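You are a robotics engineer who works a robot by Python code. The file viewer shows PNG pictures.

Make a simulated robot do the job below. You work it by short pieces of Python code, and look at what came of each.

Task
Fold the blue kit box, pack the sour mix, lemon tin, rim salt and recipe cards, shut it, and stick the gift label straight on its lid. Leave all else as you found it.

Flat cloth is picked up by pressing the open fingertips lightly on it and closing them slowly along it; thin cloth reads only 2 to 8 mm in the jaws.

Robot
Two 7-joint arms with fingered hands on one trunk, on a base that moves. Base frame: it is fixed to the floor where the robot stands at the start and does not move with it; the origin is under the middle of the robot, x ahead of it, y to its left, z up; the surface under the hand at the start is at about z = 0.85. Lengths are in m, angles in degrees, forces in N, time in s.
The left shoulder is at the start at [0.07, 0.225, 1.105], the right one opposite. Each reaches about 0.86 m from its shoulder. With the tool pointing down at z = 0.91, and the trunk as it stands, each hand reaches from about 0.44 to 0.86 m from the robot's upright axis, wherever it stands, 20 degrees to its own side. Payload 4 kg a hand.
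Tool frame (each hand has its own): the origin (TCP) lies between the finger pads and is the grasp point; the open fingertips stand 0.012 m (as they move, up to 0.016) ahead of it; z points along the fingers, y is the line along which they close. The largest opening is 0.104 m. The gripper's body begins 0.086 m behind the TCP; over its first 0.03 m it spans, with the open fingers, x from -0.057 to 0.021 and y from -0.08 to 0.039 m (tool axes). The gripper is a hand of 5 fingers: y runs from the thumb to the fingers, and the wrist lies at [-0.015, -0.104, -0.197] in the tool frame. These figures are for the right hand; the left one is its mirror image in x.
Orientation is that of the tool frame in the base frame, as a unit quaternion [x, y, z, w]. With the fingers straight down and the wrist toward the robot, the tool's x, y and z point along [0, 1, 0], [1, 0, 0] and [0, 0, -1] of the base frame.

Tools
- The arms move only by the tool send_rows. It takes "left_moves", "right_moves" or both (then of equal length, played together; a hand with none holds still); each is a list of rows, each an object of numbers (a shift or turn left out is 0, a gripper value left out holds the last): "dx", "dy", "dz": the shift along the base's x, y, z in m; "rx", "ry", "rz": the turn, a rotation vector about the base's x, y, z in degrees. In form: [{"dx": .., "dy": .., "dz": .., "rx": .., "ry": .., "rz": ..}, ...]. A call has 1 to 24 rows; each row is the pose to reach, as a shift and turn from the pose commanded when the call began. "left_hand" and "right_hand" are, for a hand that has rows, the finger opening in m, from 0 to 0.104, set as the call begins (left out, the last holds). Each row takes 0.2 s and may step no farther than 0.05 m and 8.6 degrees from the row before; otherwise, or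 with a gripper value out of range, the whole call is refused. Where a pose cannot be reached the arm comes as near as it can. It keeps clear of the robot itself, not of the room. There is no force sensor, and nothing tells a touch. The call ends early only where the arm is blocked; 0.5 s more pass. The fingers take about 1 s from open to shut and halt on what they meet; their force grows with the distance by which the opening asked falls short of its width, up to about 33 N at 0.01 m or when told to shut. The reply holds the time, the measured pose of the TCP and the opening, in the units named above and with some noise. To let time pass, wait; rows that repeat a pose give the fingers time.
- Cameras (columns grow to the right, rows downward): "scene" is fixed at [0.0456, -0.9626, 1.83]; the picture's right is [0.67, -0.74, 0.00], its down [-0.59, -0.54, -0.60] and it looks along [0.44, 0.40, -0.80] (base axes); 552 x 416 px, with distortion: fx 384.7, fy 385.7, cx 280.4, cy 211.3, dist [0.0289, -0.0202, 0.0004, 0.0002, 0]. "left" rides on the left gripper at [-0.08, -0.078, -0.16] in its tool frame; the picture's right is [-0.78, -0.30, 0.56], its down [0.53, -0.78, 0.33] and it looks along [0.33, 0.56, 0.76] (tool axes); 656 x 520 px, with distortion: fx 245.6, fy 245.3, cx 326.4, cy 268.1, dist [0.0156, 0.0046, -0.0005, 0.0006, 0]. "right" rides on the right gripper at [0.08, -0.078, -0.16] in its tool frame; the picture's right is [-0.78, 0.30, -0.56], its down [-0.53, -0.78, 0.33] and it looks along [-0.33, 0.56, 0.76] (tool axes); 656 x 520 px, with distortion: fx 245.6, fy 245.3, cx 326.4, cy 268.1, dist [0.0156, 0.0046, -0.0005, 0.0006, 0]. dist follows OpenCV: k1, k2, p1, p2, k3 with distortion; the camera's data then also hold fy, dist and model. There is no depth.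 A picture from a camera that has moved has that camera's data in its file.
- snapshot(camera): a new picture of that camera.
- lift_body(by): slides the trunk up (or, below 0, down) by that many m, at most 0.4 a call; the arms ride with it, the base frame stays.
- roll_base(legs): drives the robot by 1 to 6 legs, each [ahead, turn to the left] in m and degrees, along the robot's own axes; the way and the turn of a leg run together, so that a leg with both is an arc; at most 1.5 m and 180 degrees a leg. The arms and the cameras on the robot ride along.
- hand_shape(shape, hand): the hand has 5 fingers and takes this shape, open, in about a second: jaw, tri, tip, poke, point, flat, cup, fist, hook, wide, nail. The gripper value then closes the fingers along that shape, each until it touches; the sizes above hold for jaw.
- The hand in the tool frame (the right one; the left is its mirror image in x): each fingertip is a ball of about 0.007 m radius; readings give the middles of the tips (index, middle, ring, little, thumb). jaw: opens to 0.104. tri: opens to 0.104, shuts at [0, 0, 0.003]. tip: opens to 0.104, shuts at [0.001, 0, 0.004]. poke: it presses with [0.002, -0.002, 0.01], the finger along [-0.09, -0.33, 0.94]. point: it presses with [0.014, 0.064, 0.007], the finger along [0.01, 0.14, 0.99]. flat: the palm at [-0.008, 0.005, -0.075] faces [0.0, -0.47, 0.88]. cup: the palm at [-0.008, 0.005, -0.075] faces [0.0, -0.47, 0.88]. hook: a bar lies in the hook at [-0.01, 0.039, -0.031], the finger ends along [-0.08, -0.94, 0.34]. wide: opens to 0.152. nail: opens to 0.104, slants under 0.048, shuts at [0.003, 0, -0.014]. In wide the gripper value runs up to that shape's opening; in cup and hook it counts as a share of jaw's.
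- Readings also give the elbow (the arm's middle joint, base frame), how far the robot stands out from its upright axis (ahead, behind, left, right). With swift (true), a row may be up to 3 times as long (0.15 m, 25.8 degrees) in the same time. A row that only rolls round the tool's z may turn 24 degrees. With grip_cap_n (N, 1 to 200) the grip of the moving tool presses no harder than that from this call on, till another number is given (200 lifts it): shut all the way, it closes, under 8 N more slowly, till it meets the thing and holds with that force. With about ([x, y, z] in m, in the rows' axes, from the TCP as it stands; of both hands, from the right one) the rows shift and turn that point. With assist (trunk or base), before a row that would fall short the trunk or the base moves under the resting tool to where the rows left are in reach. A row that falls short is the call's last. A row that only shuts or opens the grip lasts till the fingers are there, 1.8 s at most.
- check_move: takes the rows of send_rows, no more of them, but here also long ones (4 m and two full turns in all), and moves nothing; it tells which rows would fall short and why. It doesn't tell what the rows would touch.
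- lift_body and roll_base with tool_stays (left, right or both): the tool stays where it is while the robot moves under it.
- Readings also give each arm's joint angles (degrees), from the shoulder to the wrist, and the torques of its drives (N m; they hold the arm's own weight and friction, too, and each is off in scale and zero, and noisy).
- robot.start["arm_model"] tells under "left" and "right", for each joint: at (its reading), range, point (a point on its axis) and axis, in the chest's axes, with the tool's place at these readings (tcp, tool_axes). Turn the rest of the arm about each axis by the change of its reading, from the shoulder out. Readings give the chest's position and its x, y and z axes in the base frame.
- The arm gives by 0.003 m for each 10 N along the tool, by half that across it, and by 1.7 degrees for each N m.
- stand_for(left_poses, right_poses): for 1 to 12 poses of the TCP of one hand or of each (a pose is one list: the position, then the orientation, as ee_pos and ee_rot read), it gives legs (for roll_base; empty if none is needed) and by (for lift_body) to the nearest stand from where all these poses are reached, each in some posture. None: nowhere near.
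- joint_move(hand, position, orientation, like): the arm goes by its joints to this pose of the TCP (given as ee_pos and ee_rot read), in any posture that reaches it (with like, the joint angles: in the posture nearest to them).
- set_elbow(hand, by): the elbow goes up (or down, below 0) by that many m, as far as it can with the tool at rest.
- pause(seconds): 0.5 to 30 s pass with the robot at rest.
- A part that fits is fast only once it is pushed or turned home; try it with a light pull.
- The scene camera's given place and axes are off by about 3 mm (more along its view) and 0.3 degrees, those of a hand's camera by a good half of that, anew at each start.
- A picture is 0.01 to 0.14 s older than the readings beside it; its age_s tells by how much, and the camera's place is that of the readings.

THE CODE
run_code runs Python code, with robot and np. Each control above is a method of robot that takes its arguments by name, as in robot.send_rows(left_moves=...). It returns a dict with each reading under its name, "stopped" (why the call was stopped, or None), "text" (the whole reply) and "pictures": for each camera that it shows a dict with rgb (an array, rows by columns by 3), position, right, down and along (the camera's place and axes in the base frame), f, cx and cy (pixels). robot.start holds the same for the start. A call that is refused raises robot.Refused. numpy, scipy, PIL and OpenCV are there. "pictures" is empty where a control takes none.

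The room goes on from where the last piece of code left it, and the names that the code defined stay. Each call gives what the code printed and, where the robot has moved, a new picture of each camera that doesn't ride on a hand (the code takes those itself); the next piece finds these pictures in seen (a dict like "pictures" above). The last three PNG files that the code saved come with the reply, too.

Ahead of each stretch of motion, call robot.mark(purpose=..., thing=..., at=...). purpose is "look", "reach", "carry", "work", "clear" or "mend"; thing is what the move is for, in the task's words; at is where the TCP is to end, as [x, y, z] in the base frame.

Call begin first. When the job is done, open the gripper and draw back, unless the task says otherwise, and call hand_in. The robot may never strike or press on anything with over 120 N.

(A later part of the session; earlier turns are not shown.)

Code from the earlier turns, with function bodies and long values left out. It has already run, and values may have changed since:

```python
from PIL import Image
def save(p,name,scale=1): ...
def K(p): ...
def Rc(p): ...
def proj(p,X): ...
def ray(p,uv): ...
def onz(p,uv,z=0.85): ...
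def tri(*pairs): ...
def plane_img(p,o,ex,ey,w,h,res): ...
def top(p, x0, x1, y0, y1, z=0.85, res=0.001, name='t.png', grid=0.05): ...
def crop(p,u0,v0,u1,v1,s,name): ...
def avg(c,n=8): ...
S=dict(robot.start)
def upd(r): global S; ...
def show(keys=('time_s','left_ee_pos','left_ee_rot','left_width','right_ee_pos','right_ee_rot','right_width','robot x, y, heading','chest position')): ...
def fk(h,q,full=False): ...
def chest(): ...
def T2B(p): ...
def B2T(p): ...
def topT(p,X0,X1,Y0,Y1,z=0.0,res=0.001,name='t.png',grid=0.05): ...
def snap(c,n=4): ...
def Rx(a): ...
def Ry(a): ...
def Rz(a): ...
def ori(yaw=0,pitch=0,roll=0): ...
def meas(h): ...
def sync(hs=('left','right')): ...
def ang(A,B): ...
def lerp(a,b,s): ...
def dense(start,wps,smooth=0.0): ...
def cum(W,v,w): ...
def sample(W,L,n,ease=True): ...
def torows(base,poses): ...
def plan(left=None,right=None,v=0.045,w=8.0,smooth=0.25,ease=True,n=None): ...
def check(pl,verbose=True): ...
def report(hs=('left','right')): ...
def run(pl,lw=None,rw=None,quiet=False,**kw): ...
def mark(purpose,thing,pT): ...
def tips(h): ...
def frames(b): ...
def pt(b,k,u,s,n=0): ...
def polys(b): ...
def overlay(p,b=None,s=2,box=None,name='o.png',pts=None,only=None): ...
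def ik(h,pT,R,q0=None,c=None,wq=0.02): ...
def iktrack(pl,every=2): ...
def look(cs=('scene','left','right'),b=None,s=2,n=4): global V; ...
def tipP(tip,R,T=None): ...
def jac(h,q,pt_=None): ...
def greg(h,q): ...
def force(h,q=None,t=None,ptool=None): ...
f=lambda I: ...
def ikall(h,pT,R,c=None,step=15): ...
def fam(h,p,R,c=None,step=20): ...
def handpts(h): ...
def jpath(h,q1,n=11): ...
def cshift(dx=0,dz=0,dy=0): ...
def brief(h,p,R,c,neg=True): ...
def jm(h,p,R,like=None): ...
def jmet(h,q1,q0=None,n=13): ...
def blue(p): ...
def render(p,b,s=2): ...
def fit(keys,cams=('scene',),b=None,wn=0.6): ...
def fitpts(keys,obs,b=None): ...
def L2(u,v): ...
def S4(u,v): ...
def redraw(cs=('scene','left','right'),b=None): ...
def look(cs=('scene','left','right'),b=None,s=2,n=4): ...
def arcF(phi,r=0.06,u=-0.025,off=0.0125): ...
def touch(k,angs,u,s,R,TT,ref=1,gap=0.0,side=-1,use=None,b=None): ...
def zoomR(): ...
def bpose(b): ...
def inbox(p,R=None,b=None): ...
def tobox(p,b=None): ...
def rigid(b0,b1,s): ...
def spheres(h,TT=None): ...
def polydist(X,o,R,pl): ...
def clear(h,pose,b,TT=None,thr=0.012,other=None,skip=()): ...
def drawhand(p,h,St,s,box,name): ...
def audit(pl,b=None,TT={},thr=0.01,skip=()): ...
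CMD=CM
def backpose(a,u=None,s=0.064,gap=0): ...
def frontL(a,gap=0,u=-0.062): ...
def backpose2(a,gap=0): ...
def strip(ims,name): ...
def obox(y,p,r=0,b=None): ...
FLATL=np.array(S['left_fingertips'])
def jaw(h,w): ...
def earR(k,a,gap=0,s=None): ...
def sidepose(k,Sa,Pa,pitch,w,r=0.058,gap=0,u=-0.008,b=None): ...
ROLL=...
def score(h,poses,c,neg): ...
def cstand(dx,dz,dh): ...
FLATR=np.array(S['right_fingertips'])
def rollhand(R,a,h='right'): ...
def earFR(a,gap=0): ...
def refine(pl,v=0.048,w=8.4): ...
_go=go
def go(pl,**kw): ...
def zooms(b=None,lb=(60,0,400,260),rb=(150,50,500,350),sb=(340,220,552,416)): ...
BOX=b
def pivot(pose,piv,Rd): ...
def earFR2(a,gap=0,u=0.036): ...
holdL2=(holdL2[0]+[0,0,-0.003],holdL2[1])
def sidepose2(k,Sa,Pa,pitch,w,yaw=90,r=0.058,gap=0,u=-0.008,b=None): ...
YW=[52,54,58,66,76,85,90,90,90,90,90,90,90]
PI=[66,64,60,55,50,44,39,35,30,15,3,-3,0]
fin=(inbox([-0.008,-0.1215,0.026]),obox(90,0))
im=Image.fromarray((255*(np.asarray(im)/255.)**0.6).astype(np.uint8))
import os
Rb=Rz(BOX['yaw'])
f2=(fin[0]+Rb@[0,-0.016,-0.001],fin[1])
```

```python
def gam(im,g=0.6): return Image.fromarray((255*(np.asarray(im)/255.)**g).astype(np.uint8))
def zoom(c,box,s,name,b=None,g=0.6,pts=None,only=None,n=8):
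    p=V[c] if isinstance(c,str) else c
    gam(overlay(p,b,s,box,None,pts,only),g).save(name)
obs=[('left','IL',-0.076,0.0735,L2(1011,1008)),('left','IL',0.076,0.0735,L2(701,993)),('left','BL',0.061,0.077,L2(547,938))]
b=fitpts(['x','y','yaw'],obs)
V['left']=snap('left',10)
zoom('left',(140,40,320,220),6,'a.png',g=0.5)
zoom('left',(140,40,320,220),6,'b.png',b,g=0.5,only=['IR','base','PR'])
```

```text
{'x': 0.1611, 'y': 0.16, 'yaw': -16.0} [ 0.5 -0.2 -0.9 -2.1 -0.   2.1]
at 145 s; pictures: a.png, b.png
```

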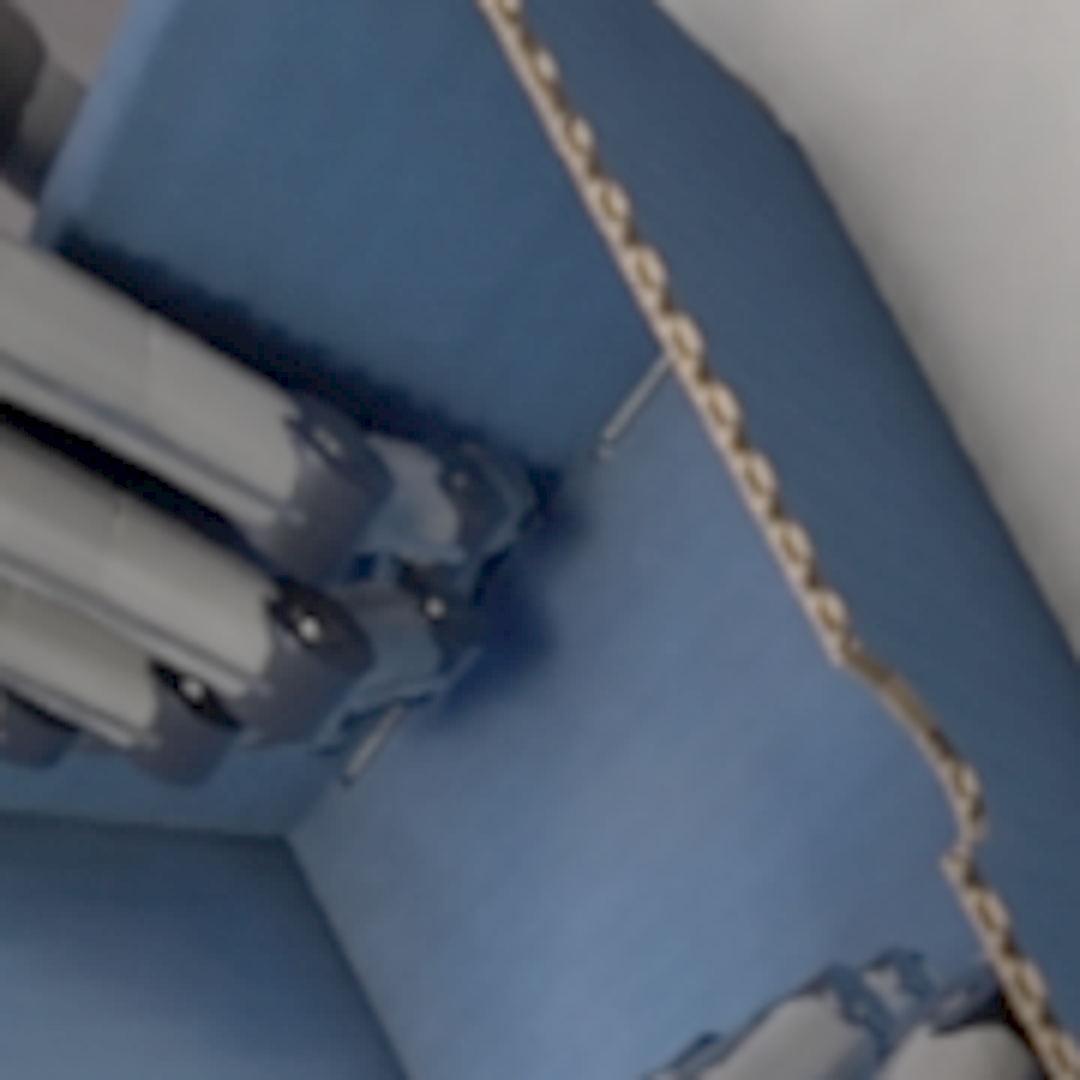

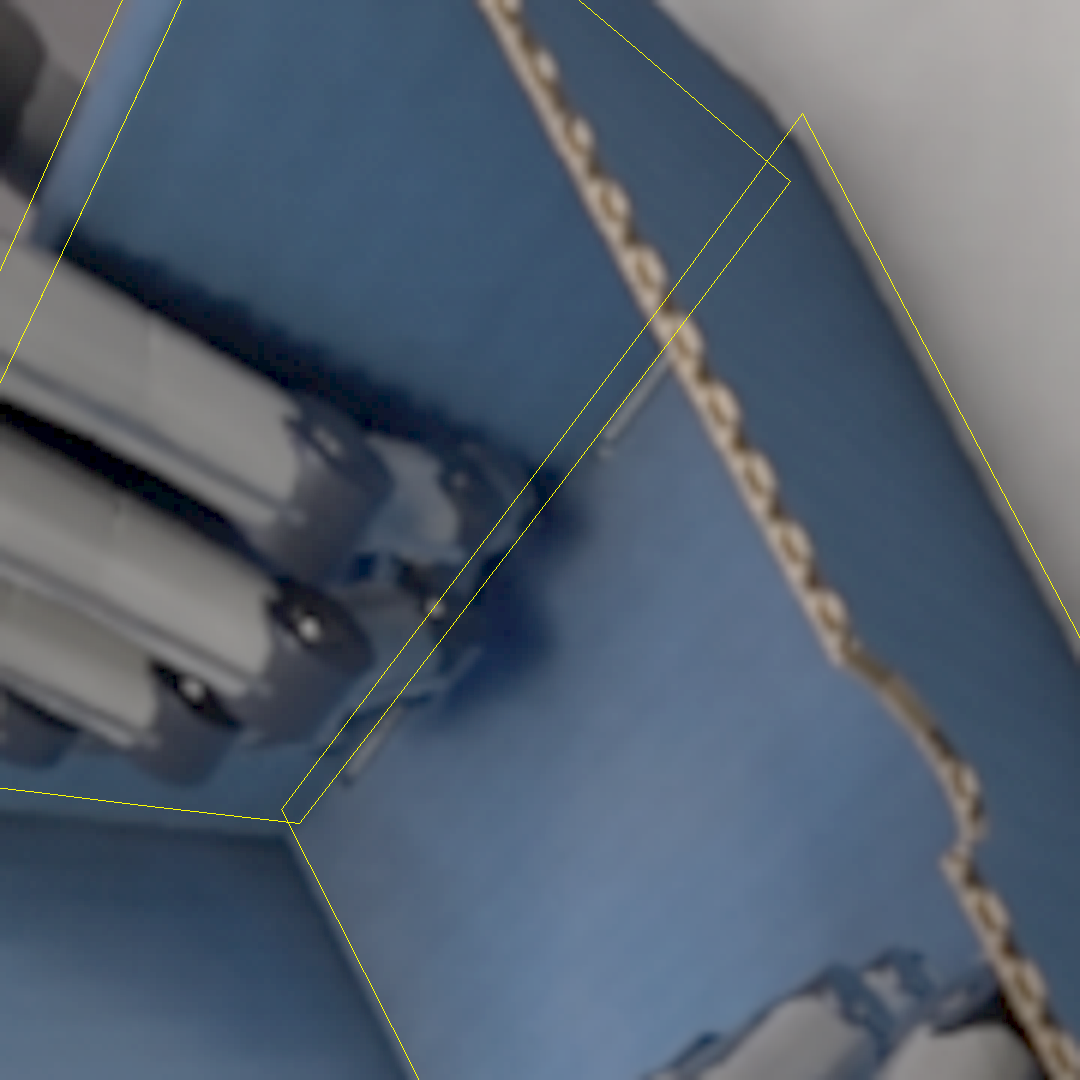

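```python
f3=(f2[0]+Rb@[0,-0.007,0],f2[1])
holdL2=(holdL2[0]+[0,0,-0.002],holdL2[1])
mark('work','tabs of the right inner wall',f3[0])
_go({'right':[lerp(f2,f3,t) for t in (0.4,1)],'left':[holdL2]*2})
print(S['right_fingertips'], np.round([tobox(t) for t in tips('right')],4))
print(force('left'),force('right'))
look(b=BOX); V['left']=snap('left',10)
zoom('left',(140,40,320,220),6,'a.png',g=0.5)
```

```text
right T [0.1154 0.0314 0.0243] err mm [-0.8  4.7 -0.7] ang 0.3 w 0.016 q [32.4, 32.4, -32.5, 82.3, -106.0, 76.3, 120.7] tq [13.84, 7.23, 6.37, 4.35, -0.01, 0.09, -0.01]
left T [0.1483 0.2595 0.0398] err mm [ 0.6 -3.6  5.3] ang 2.8 w 0.0 q [73.7, 18.4, -96.5, 81.0, 70.9, -64.7, -29.3] tq [11.77, 1.74, 0.86, -1.61, -0.32, -1.06, -0.03]
[[0.0057, 0.023, 0.0029], [-0.0112, 0.0241, 0.0033], [-0.0273, 0.0229, 0.0001], [-0.0424, 0.0235, -0.0125], [-0.0008, 0.0044, -0.0005]] [[-0.0157 -0.1172  0.0215]
 [ 0.0012 -0.116   0.0211]
 [ 0.0173 -0.1172  0.0243]
 [ 0.0324 -0.1166  0.037 ]
 [-0.0092 -0.1358  0.0248]]
[-1.4 -5.2 12.9] [ 1.   5.1 -3. ]
at 146 s; pictures: scene, left.png, right.png, a.png
```

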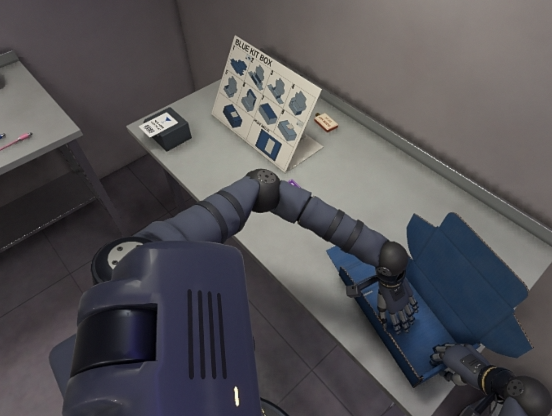

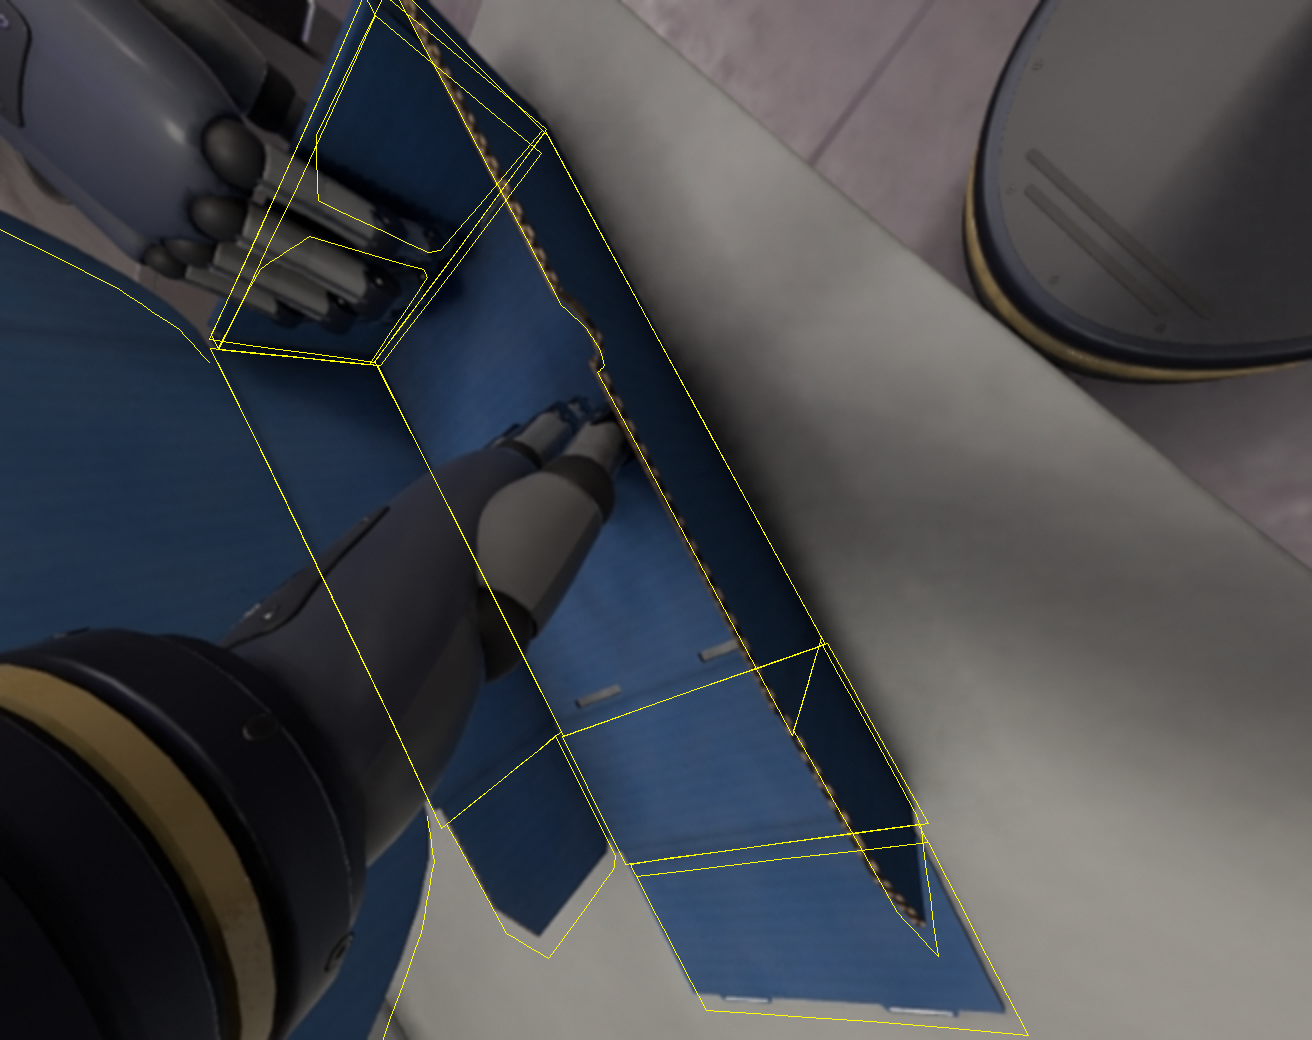

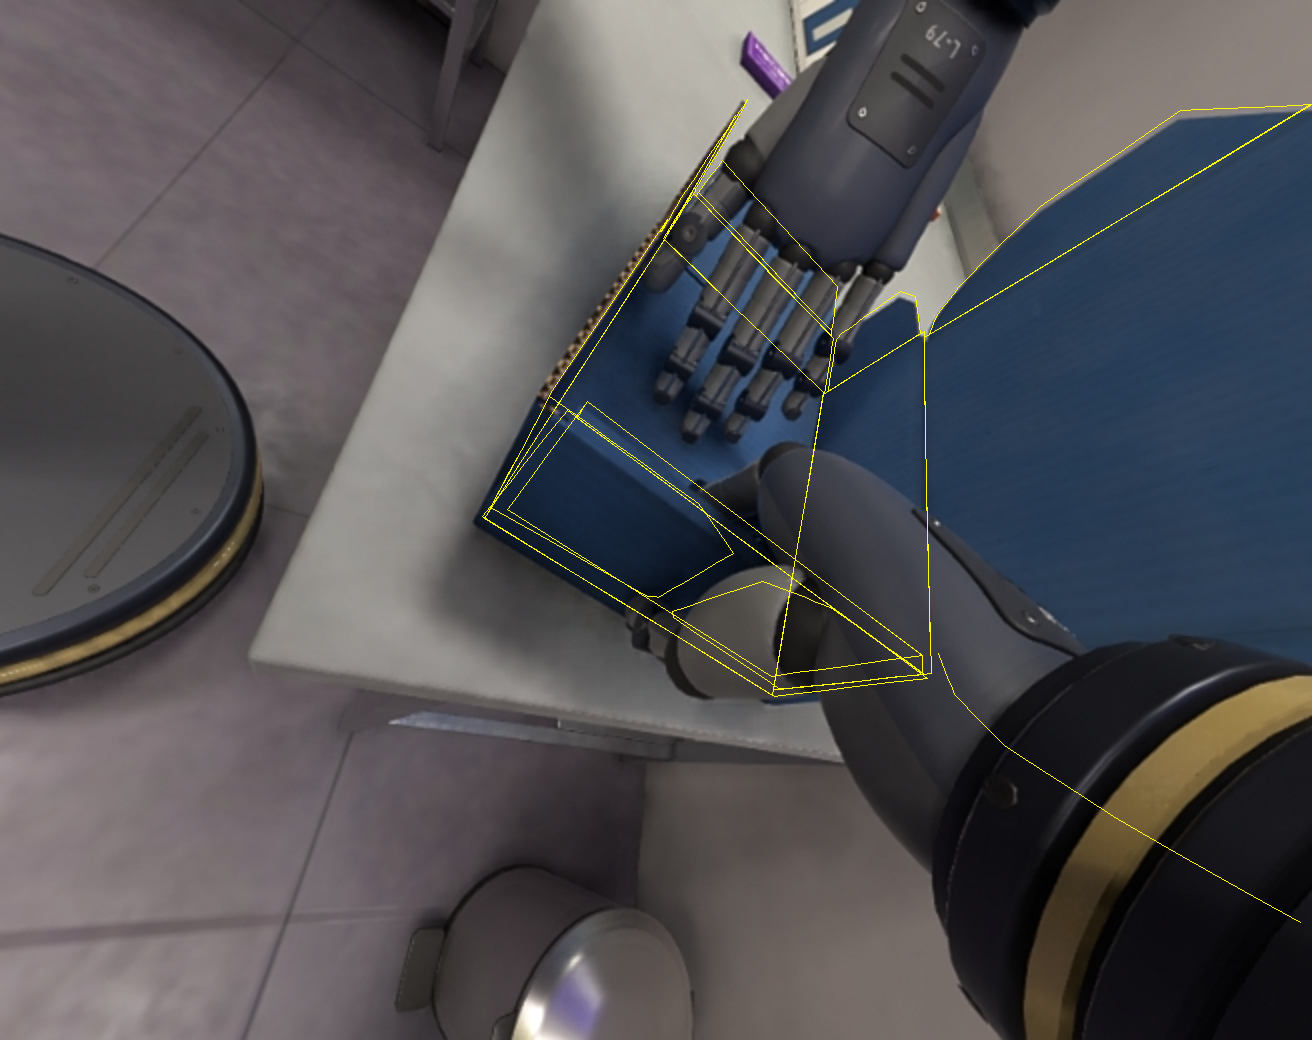

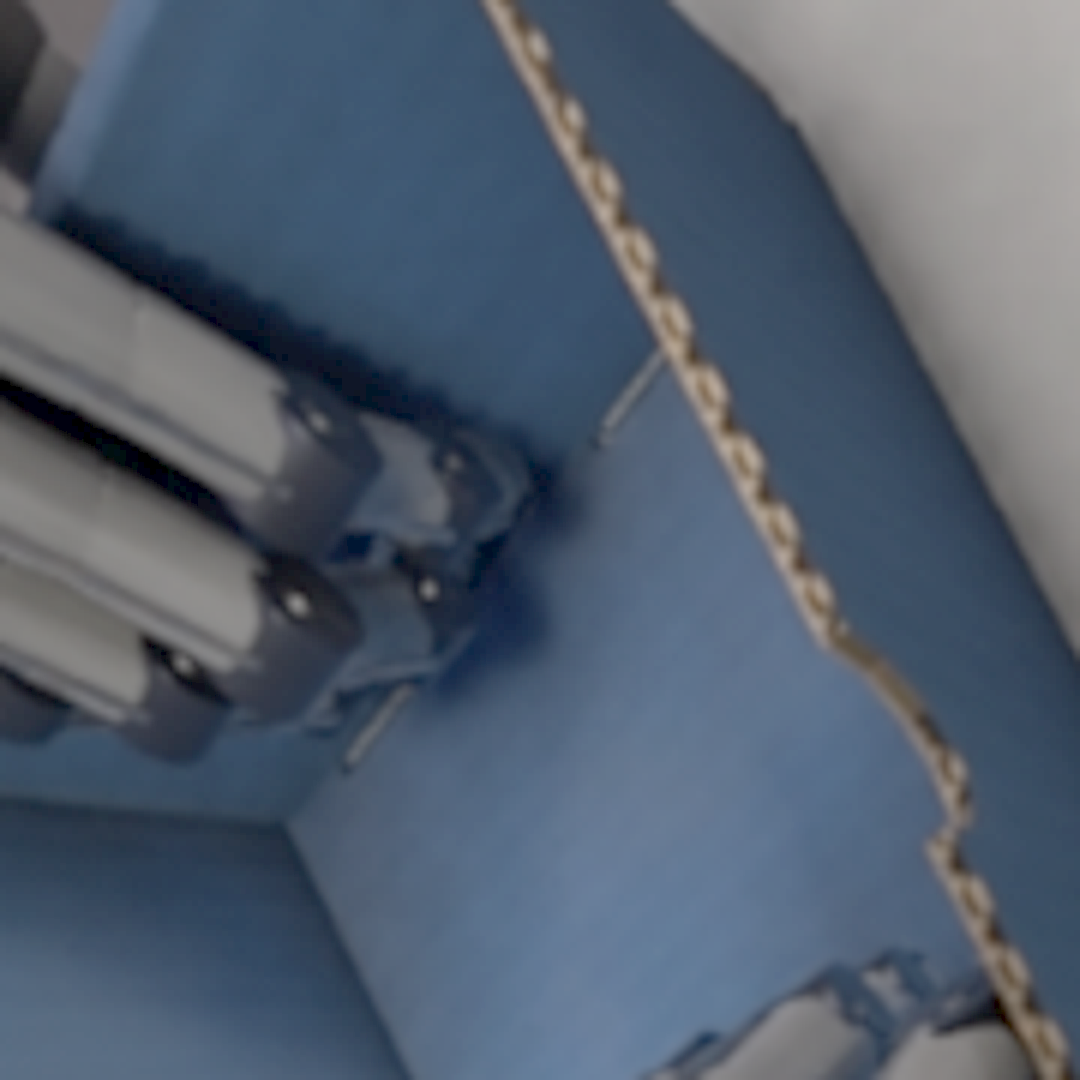

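```python
obs=[('left','IL',-0.076,0.0735,L2(1005,1010)),('left','IL',0.076,0.0735,L2(696,992)),('left','BL',0.061,0.077,L2(540,936))]
b=fitpts(['x','y','yaw'],obs)
BOX.update(F=88.5,B=88.5)
b=fit(['x','y','yaw','L'],('scene','right'),BOX)
print([(j['range'],) for j in robot.start['arm_model']['left']['joints']] if 'joints' in robot.start['arm_model']['left'] else robot.start['arm_model']['left'])
```

```text
{'x': 0.1582, 'y': 0.1567, 'yaw': -16.1} [ 1.3 -0.4 -1.6 -1.4 -1.   1.8]
{'x': 0.1619, 'y': 0.1684, 'yaw': -16.7, 'L': -3.6} 16456
{'at': [97.95, 10.72, -59.33, 97.22, 61.85, -115.17, 72.21], 'range': [[-66.0, 170.0], [-23.0, 147.0], [-147.0, 147.0], [2.0, 144.0], [-164.0, 164.0], [-115.0, 115.0], [-172.0, 172.0]], 'point': [[0.0698, 0.1552, 0.0], [0.0698, 0.2252, 0.0], [0.1662, 0.2436, 0.0135], [0.3927, 0.2697, 0.0555], [0.4087, 0.1858, 0.1097], [0.4014, 0.0042, 0.2164], [0.4345, 0.0042, 0.1725]], 'axis': [[0.0, -1.0, 0.0002], [-0.1385, 0.0002, 0.9904], [-0.9731, -0.1861, -0.1361], [0.2132, -0.5013, -0.8386], [0.0351, 0.8617, -0.5062], [-0.7603, -0.3057, -0.5731], [-0.6019, 0.0001, 0.7985]], 'slides': [False, False, False, False, False, False, False], 'tcp': [0.5058, -0.0109, 0.0192], 'tool_axes': [[-0.0001, 1.0, -0.0002], [1.0, 0.0001, 0.0001], [0.0001, -0.0002, -1.0]]}
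at 146 s; pictures: none, as the robot has not moved
```

```python
BOX.update(x=0.160,y=0.159,yaw=-16.1,L=-2)
Mx=np.diag([-1.,1,1]); My=np.diag([1.,-1,1])
def mirror(ps,b):
    o,Q=bpose(b); return (o+Q@My@Q.T@(ps[0]-o),Q@My@Q.T@ps[1]@Mx)
def withbox(b,f,*a,**k):
    old=dict(BOX); BOX.update(b)
    try: return f(*a,**k)
    finally: BOX.update(old)
def earB(a,gap=0,u=0.038):
    y=np.interp(a,[0,60,100,140],[124,110,92,76]); p=np.interp(a,[0,60,140],[14,10,4]); ss=np.interp(a,[0,60,140],[0.064,0.058,0.054])
    return touch('BR',{'BR':a},u,ss,obox(y,p),FLATR,gap=gap,use=[0,1,2,3])
def earF(a,gap=0,u=0.034):
    y=np.interp(a,[0,60,100,140],[62,76,94,110]); p=np.interp(a,[0,60,140],[10,6,0]); ss=np.interp(a,[0,60,140],[0.06,0.055,0.048]); ro=np.interp(a,[30,115],[-12,-36])
    return touch('FR',{'FR':a},u,ss,rollhand(obox(y,p),ro),FLATR,gap=gap,use=[0,1,2])
def Lposes(b):
    B_=[mirror(withbox(b,earB,a,gap=(0.012 if a==0 else 0)),b) for a in (0,30,60,100,130)]
    F_=[mirror(withbox(b,earF,a,gap=(0.012 if a==0 else 0)),b) for a in (0,30,60,100,130)]
    US=[-0.05,-0.05,-0.045,-0.035,-0.022,-0.012]+[-0.008]*7
    R_=[mirror(sidepose2('R',Sa,Pa,pi,w,yw,u=u,b=b),b) for (Sa,Pa,_,w),yw,pi,u in zip(ROLL,YW,PI,US)]
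    return B_,F_,R_
for x,y,yw in [(0.085,0.28,20),(0.075,0.26,12),(0.1,0.3,28)]:
    b1=dict(BOX,x=x,y=y,yaw=yw); B_,F_,R_=Lposes(b1)
    print(x,y,yw)
    for neg in (True,False): print(' neg' if neg else ' pos',score('left',B_,None,neg),score('left',F_,None,neg),score('left',R_,None,neg))
    hp=[(inbox([-0.005,-0.03,0.006],b=b1),obox(yy,pp,0,b1)) for yy,pp in [(90,0),(70,0),(50,0)]]
    print(' right',score('right',hp,None,False),[clear('left',p,b1,jaw('left',0.075),0.02).get('table') for p in R_[:5]])
```

```text
0.085 0.28 20
 neg [23, 38, 48, 39, 30] [8, 12, 16, 24, 28] [13, 18, 28, 32, 32, 32, 33, 33, 33, 29, 29, 31, 31]
 pos [27, 47, 60, 39, 30] [8, 12, 16, 24, 28] [41, 40, 38, 37, 32, 32, 33, 33, 33, 29, 28, 24, 28]
 right [37, 40, 27] [None, None, None, None, None]
0.075 0.26 12
 neg [-1, 31, 42, 46, 36] [11, 17, 21, 29, 33] [19, 24, 33, 38, 38, 38, 39, 38, 38, 34, 33, 34, 35]
 pos [-1, 39, 52, 46, 36] [11, 17, 21, 29, 33] [41, 41, 47, 42, 38, 38, 39, 38, 38, 34, 33, 31, 35]
 right [44, 34, 18] [('lit', 3), None, None, None, None]
0.1 0.3 28
 neg [31, 43, 52, 34, 26] [6, 9, 12, 20, 24] [15, 17, 22, 25, 27, 27, 28, 29, 29, 27, 27, 28, 28]
 pos [36, 55, 53, 34, 26] [6, 9, 12, 20, 24] [37, 37, 34, 32, 28, 27, 28, 29, 29, 27, 27, 27, 28]
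 right [28, 35, 30] [None, None, None, None, None]
at 146 s; pictures: none, as the robot has not moved
```

```python
b1=dict(BOX,x=0.085,y=0.275,yaw=20); B_,F_,R_=Lposes(b1)
def boarddist(X):
    o=np.array([0.285,0.77,0]); s=np.array([0.145,0,0.264]); Ls=np.linalg.norm(s); s/=Ls; u=np.array([0,1.,0]); n=np.cross(u,s)
    D=X-o; a=np.clip(D@u,0,0.42); c=np.clip(D@s,0,Ls)
    return np.linalg.norm(D-a[:,None]*u-c[:,None]*s,axis=1)
def armspheres(h,ps,q,TT=None):
    sp=spheres(h,TT); X=ps[0]+sp[:,:3]@ps[1].T
    cp,C=chest(); pts=B2T(cp+fk(h,q,True)[2]@C.T)
    A=np.vstack([pts[3]+(pts[5]-pts[3])*t for t in np.linspace(0,1,8)]+[pts[1]+(pts[3]-pts[1])*t for t in np.linspace(0,1,6)])
    return np.vstack([X,A]),np.r_[sp[:,3],[0.052]*8,[0.06]*6]
def track(h,poses,TT=None,b=None,q=None,show=True):
    for i,ps in enumerate(poses):
        q,e,a,el,wr=ik(h,ps[0],ps[1],q)
        X,r=armspheres(h,ps,q,TT); bb=b[i] if isinstance(b,list) else b
        s=''
        if bb is not None:
            n=14; d={k:(polydist(X[-n:],o,R,pl)-r[-n:]).min() for k,(o,R,pl) in frames(bb).items()}; k=min(d,key=d.get); s='arm-box %s %.3f'%(k,d[k])
        if show: print(h,i,np.round(q).astype(int),'e %.1f %.1f'%(e,a),'wrist',np.round(wr,2),'board %.3f'%(boarddist(X)-r).min(),s)
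    return q
Lup=(CMD['left'][0]+Rz(BOX['yaw'])@[0.012,0.03,0.10],CMD['left'][1])
Lap=tipP(inbox([0.075,0.275,0.085],b=b1),obox(-118,10,0,b1),FLATL[1])
Lap2=tipP(inbox([0.118,0.225,0.05],b=b1),obox(-124,14,0,b1),FLATL[1])
mid1=tipP(inbox([0.0,0.2,0.05],b=b1),obox(-80,8,0,b1),FLATL[1])
mid2=tipP(inbox([-0.09,0.235,0.05],b=b1),obox(-66,10,0,b1),FLATL[1])
seq=[Lup,Lap,Lap2]+B_+[B_[3],mid1,mid2]+F_
q=track('left',seq,FLATL,b1)
print(check({'left':seq},False)['text'][:400])
for a,ps in zip((0,30,60,100,130),B_): print(a,clear('left',ps,dict(b1,BL=a),FLATL,0.012))
for a,ps in zip((0,30,60,100,130),F_): print(a,clear('left',ps,dict(b1,BL=87,FL=a),FLATL,0.012))
```

```text
left 0 [ 83  22 -93  85  78 -75 -32] e 0.0 0.0 wrist [0.14 0.28 0.36] board 0.423 arm-box T 0.010
left 1 [  51   70  -75   65  135  -80 -114] e 0.0 0.0 wrist [0.1  0.79 0.22] board 0.219 arm-box LL 0.264
left 2 [  57   45  -77   29  132  -94 -127] e 0.0 0.0 wrist [0.18 0.77 0.17] board 0.121 arm-box LL 0.200
left 3 [  57   43  -77   31  132  -90 -124] e 0.0 0.0 wrist [0.19 0.73 0.16] board 0.111 arm-box LL 0.172
left 4 [  49   62  -77   68  135  -68 -110] e 0.0 0.0 wrist [0.12 0.71 0.17] board 0.187 arm-box IL 0.172
left 5 [ 47  68 -79  85 133 -54 -99] e 0.0 0.0 wrist [0.07 0.67 0.18] board 0.239 arm-box LL 0.148
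left 6 [ 48  74 -86 105 117 -28 -69] e 0.0 0.0 wrist [0.   0.62 0.19] board 0.321 arm-box LL 0.124
left 7 [ 42  73 -81 114  76 -22 -20] e 0.0 0.0 wrist [-0.02  0.57  0.2 ] board 0.362 arm-box LL 0.112
left 8 [ 34  74 -69 105 111 -31 -65] e 0.0 0.0 wrist [0.   0.62 0.19] board 0.321 arm-box LL 0.123
left 9 [ 27  90 -77 116 138 -13 -88] e 0.0 0.0 wrist [-0.1   0.67  0.2 ] board 0.353 arm-box IL 0.190
left 10 [ 16  97 -93 131  97  22 -52] e 0.0 0.0 wrist [-0.24  0.64  0.19] board 0.433 arm-box IL 0.221
left 11 [ 15  83 -98 136 124  42 -94] e 0.0 0.0 wrist [-0.27  0.56  0.17] board 0.478 arm-box IL 0.205
left 12 [  23   88  -91  132  137   23 -101] e 0.0 0.0 wrist [-0.2   0.59  0.18] board 0.428 arm-box IL 0.175
left 13 [  36   85  -93  128  163   17 -133] e 0.0 0.0 wrist [-0.15  0.59  0.19] board 0.412 arm-box IL 0.159
left 14 [  92   73 -145  120  164    7 -143] e 0.0 0.0 wrist [-0.07  0.59  0.2 ] board 0.387 arm-box FL 0.152
left 15 [  97   64 -147  116  162    1 -145] e 0.0 0.0 wrist [-0.03  0.57  0.21] board 0.375 arm-box LL 0.112
every row is in reach
left fingertips at the last pose, as now bent (base frame): [[0.393, -0.736, 0.881], [0.41, -0.753, 0.889], [0.43, -0.75, 0.904], [0.447, -0.735, 0.927], [0.371, -0.687, 0.888]]
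0 {}
30 {'BL': ('idx', 3)}
60 {'BL': ('mid', 1)}
100 {'BL': ('mid', 0)}
130 {'B': ('lit', 9), 'BL': ('ring', 1)}
0 {}
30 {'FL': ('ring', 1)}
60 {'FL': ('mid', 0)}
100 {'FL': ('mid', 0), 'BL': ('lit', 7)}
130 {'FL': ('mid', 1)}
at 146 s; pictures: scene
```

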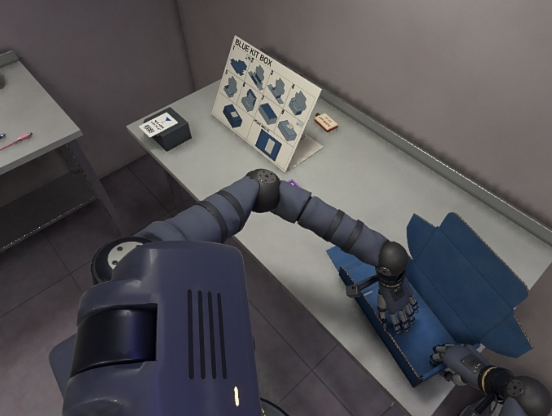

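```python
b1=dict(BOX,x=0.088,y=0.275,yaw=18)
b0=dict(BOX)
Lap=tipP(inbox([0.07,0.285,0.10],b=b1),obox(-112,8,0,b1),FLATL[1])
Lup=(CMD['left'][0]+Rz(BOX['yaw'])@[0.012,0.04,0.095],CMD['left'][1])
Lmid=lerp(Lup,Lap,0.5); Lmid=(Lmid[0]+[-0.02,0,0.035],Lmid[1])
pL=plan(left=[Lup,Lmid,Lap],v=0.048,w=8)['left']; print(len(pL))
mr=meas('right'); o0,Q0=bpose(b0); rel=(Q0.T@(mr[0]-o0),Q0.T@CMD['right'][1]); rel=(np.array([rel[0][0],rel[0][1],CMD['right'][0][2]-o0[2]]),rel[1]); print(rel[0])
N=len(pL)+2; k0=5
pL=pL+[pL[-1]]*2
ss=[0]*k0+[ (1-np.cos(np.pi*(i+1)/(N-k0)))/2*0.6+0.4*(i+1)/(N-k0) for i in range(N-k0)]
bs=[rigid(b0,b1,s) for s in ss]
pR=[inbox(rel[0],rel[1],b=bb) for bb in bs]
for i in range(k0): pR[i]=lerp(CMD['right'],pR[k0-1],min(1,(i+1)/2))
pl={'left':pL,'right':pR}
audit({'left':pL},bs,thr=0.02)
track('left',pL,FLATL,bs); track('right',pR[::3])
print(check(pl,False)['text'][:200])
```

```text
12
[-0.00748898 -0.1349406   0.025     ]
left 0 {'base': ('mid', 8), 'F': ('link', 1), 'table': ('mid', 12)}
left 1 {'F': ('thumb', 15)}
left 0 [ 76  19 -97  81  72 -68 -30] e 0.0 0.0 wrist [0.13 0.26 0.28] board 0.418 arm-box T 0.103
left 1 [ 79  22 -95  84  75 -71 -31] e 0.0 0.0 wrist [0.14 0.28 0.32] board 0.417 arm-box T 0.102
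left 2 [ 81  30 -92  91  79 -71 -34] e 0.0 0.0 wrist [0.14 0.33 0.34] board 0.415 arm-box T 0.127
left 3 [ 80  40 -90  97  83 -69 -38] e 0.0 0.0 wrist [0.13 0.38 0.35] board 0.411 arm-box T 0.170
left 4 [ 78  49 -88 101  87 -67 -43] e 0.0 0.0 wrist [0.12 0.44 0.35] board 0.396 arm-box LL 0.215
left 5 [ 76  58 -87 103  94 -64 -52] e 0.0 0.0 wrist [0.11 0.5  0.35] board 0.366 arm-box LL 0.238
left 6 [ 73  66 -85 102 101 -63 -62] e 0.0 0.0 wrist [0.1  0.56 0.34] board 0.332 arm-box LL 0.256
left 7 [ 69  71 -84  98 110 -62 -74] e 0.0 0.0 wrist [0.1  0.62 0.32] board 0.300 arm-box LL 0.268
left 8 [ 65  75 -83  92 120 -64 -87] e 0.0 0.0 wrist [0.09 0.68 0.3 ] board 0.273 arm-box LL 0.280
left 9 [ 62  76 -83  83 129 -68 -99] e 0.0 0.0 wrist [0.09 0.74 0.28] board 0.252 arm-box LL 0.295
left 10 [  59   75  -82   75  134  -73 -107] e 0.0 0.0 wrist [0.09 0.78 0.26] board 0.240 arm-box IL 0.303
left 11 [  58   75  -82   70  137  -76 -111] e 0.0 0.0 wrist [0.09 0.8  0.25] board 0.235 arm-box IL 0.297
left 12 [  58   75  -82   70  137  -76 -111] e 0.0 0.0 wrist [0.09 0.8  0.25] board 0.235 arm-box LL 0.284
left 13 [  58   75  -82   70  137  -76 -111] e 0.0 0.0 wrist [0.09 0.8  0.25] board 0.235 arm-box LL 0.274
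right 0 [  32   32  -33   82 -106   76  121] e 0.0 0.0 wrist [ 0.1  -0.08  0.22] board 0.703 
right 1 [  32   32  -33   83 -106   76  121] e 0.0 0.0 wrist [ 0.1  -0.07  0.22] board 0.701 
right 2 [  34   30  -34   80 -105   79  117] e 0.0 0.0 wrist [ 0.11 -0.06  0.22] board 0.685 
right 3 [  40   24  -39   74 -104   84  107] e 0.0 0.0 wrist [ 0.14 -0.01  0.22] board 0.641 
right 4 [  45   17  -43   67 -104   88   99] e 0.0 0.0 wrist [0.17 0.04 0.22] board 0.596 
every row is in reach
left fingertips at the last pose, as now bent (base frame): [[0.462, -0.53, 0.955], [0.483, -0.545, 0.953], [0.507, -0.538, 0.954], [0.532, -0.52, 0.963], [0.441, -0.483, 0.972]]
at 146 s; pictures: scene
```

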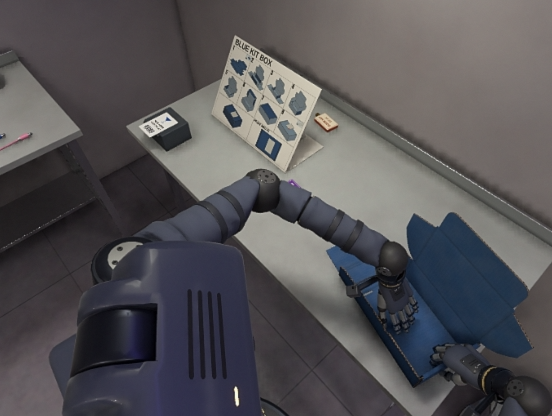

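```python
mark('carry','blue kit box',pR[-1][0])
go(pl); BOX.update(b1)
print(force('right'),S['right_fingertips'])
look(b=BOX)
```

```text
left T [0.0616 0.6699 0.0686] err mm [-0.7 -0.4  1.4] ang 0.2 w 0.0 q [57.5, 75.3, -81.8, 70.8, 136.6, -75.6, -110.8] tq [9.85, 8.99, 5.39, -0.71, 0.88, -0.23, -0.01]
right T [0.1226 0.1453 0.0249] err mm [-0.   0.9 -0.1] ang 0.5 w 0.0145 q [45.7, 15.8, -44.7, 65.7, -103.7, 88.7, 98.0] tq [15.24, -0.58, 4.41, 5.16, 0.76, -0.21, -0.09]
[-0.5 -1.4  0.4] [[0.0049, 0.0226, 0.0031], [-0.0106, 0.0207, 0.0031], [-0.0273, 0.0179, -0.0003], [-0.0419, 0.0209, -0.0123], [0.0018, 0.0027, 0.0013]]
at 149 s; pictures: scene, scene.png, left.png, right.png
```

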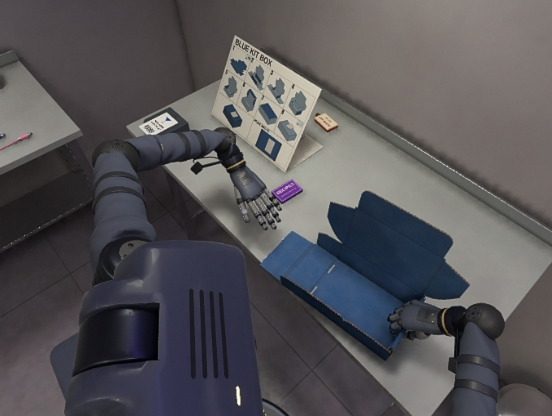

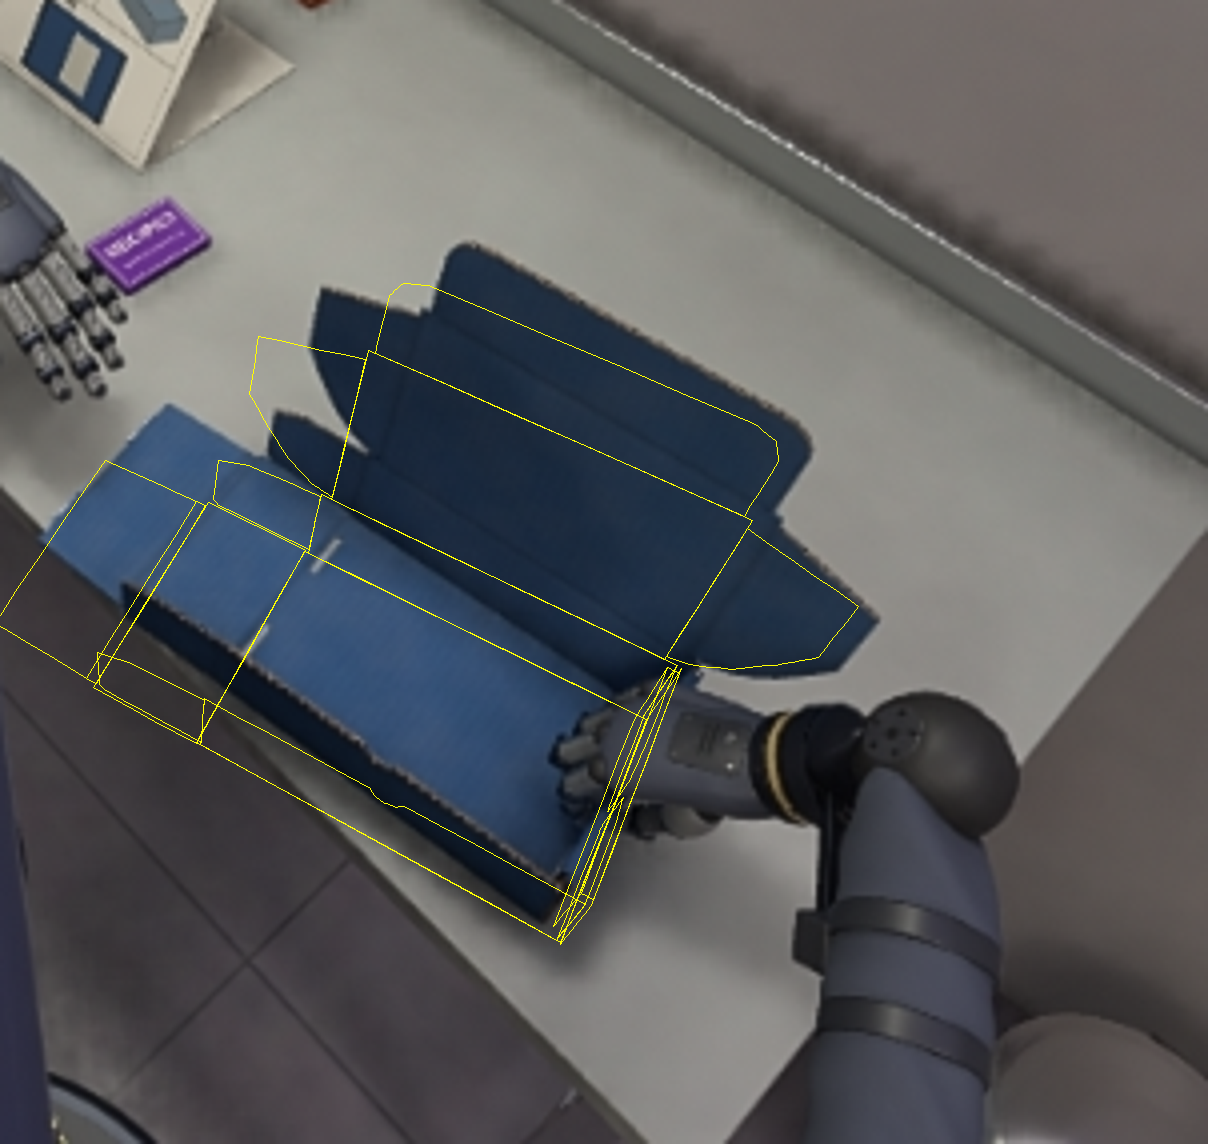

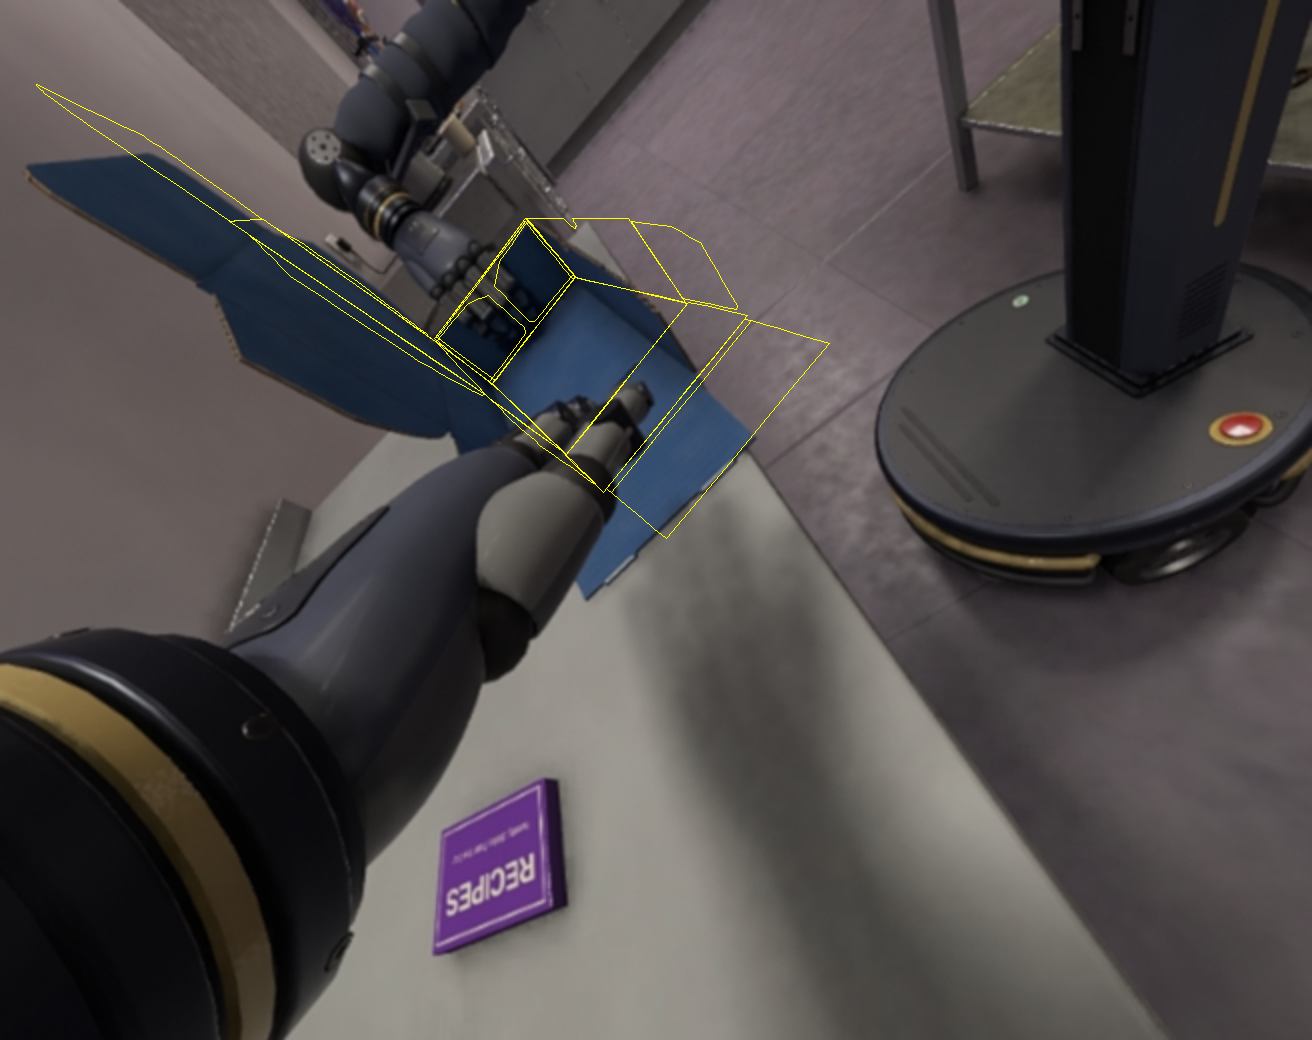

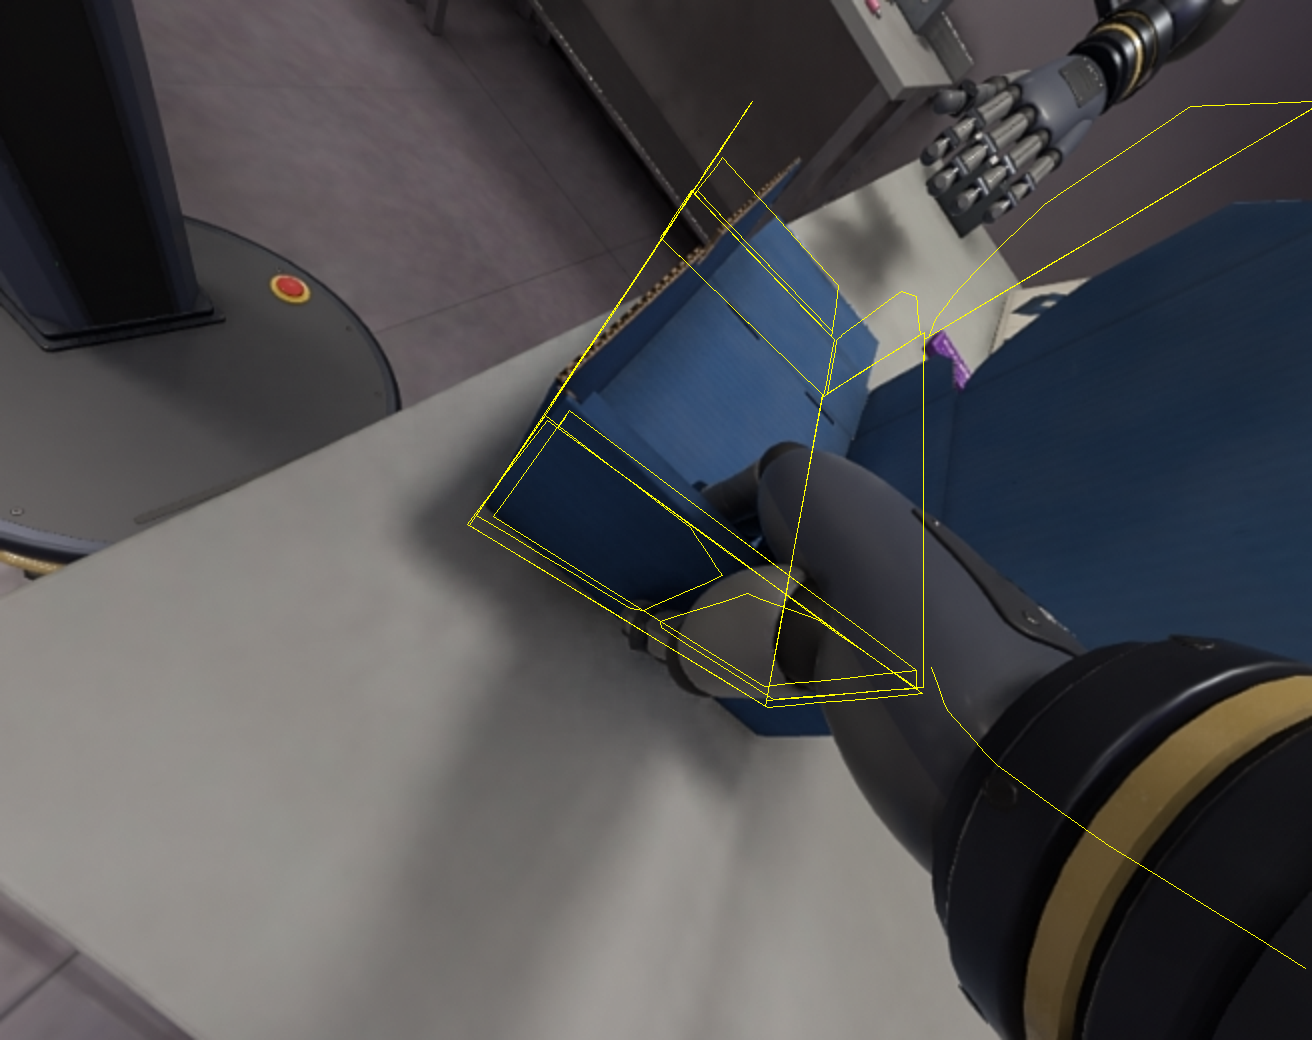

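```python
b=dict(BOX,x=0.115,y=0.28,yaw=7)
b=fit(['x','y','yaw','L'],('scene','left','right'),b)
b=fit(['x','y','z','yaw','rx','ry','L'],('scene','left','right'),b)
redraw(b=b)
print({k:np.round(v,3).tolist() for k,v in polys(b).items() if k in('base','IL')})
```

```text
{'x': 0.1069, 'y': 0.2836, 'yaw': 8.8, 'L': -3.2} 16697
{'x': 0.1078, 'y': 0.2798, 'z': 0.0113, 'yaw': 8.2, 'rx': -2.5, 'ry': -0.5, 'L': -2.0} 16197
{'base': [[0.045, 0.144, 0.016], [0.009, 0.392, 0.005], [0.171, 0.416, 0.007], [0.206, 0.167, 0.017]], 'IL': [[-0.0, 0.478, 0.001], [0.156, 0.5, 0.003], [0.142, 0.575, -0.001], [-0.008, 0.553, -0.002]]}
at 149 s; pictures: scene.png, left.png, right.png
```

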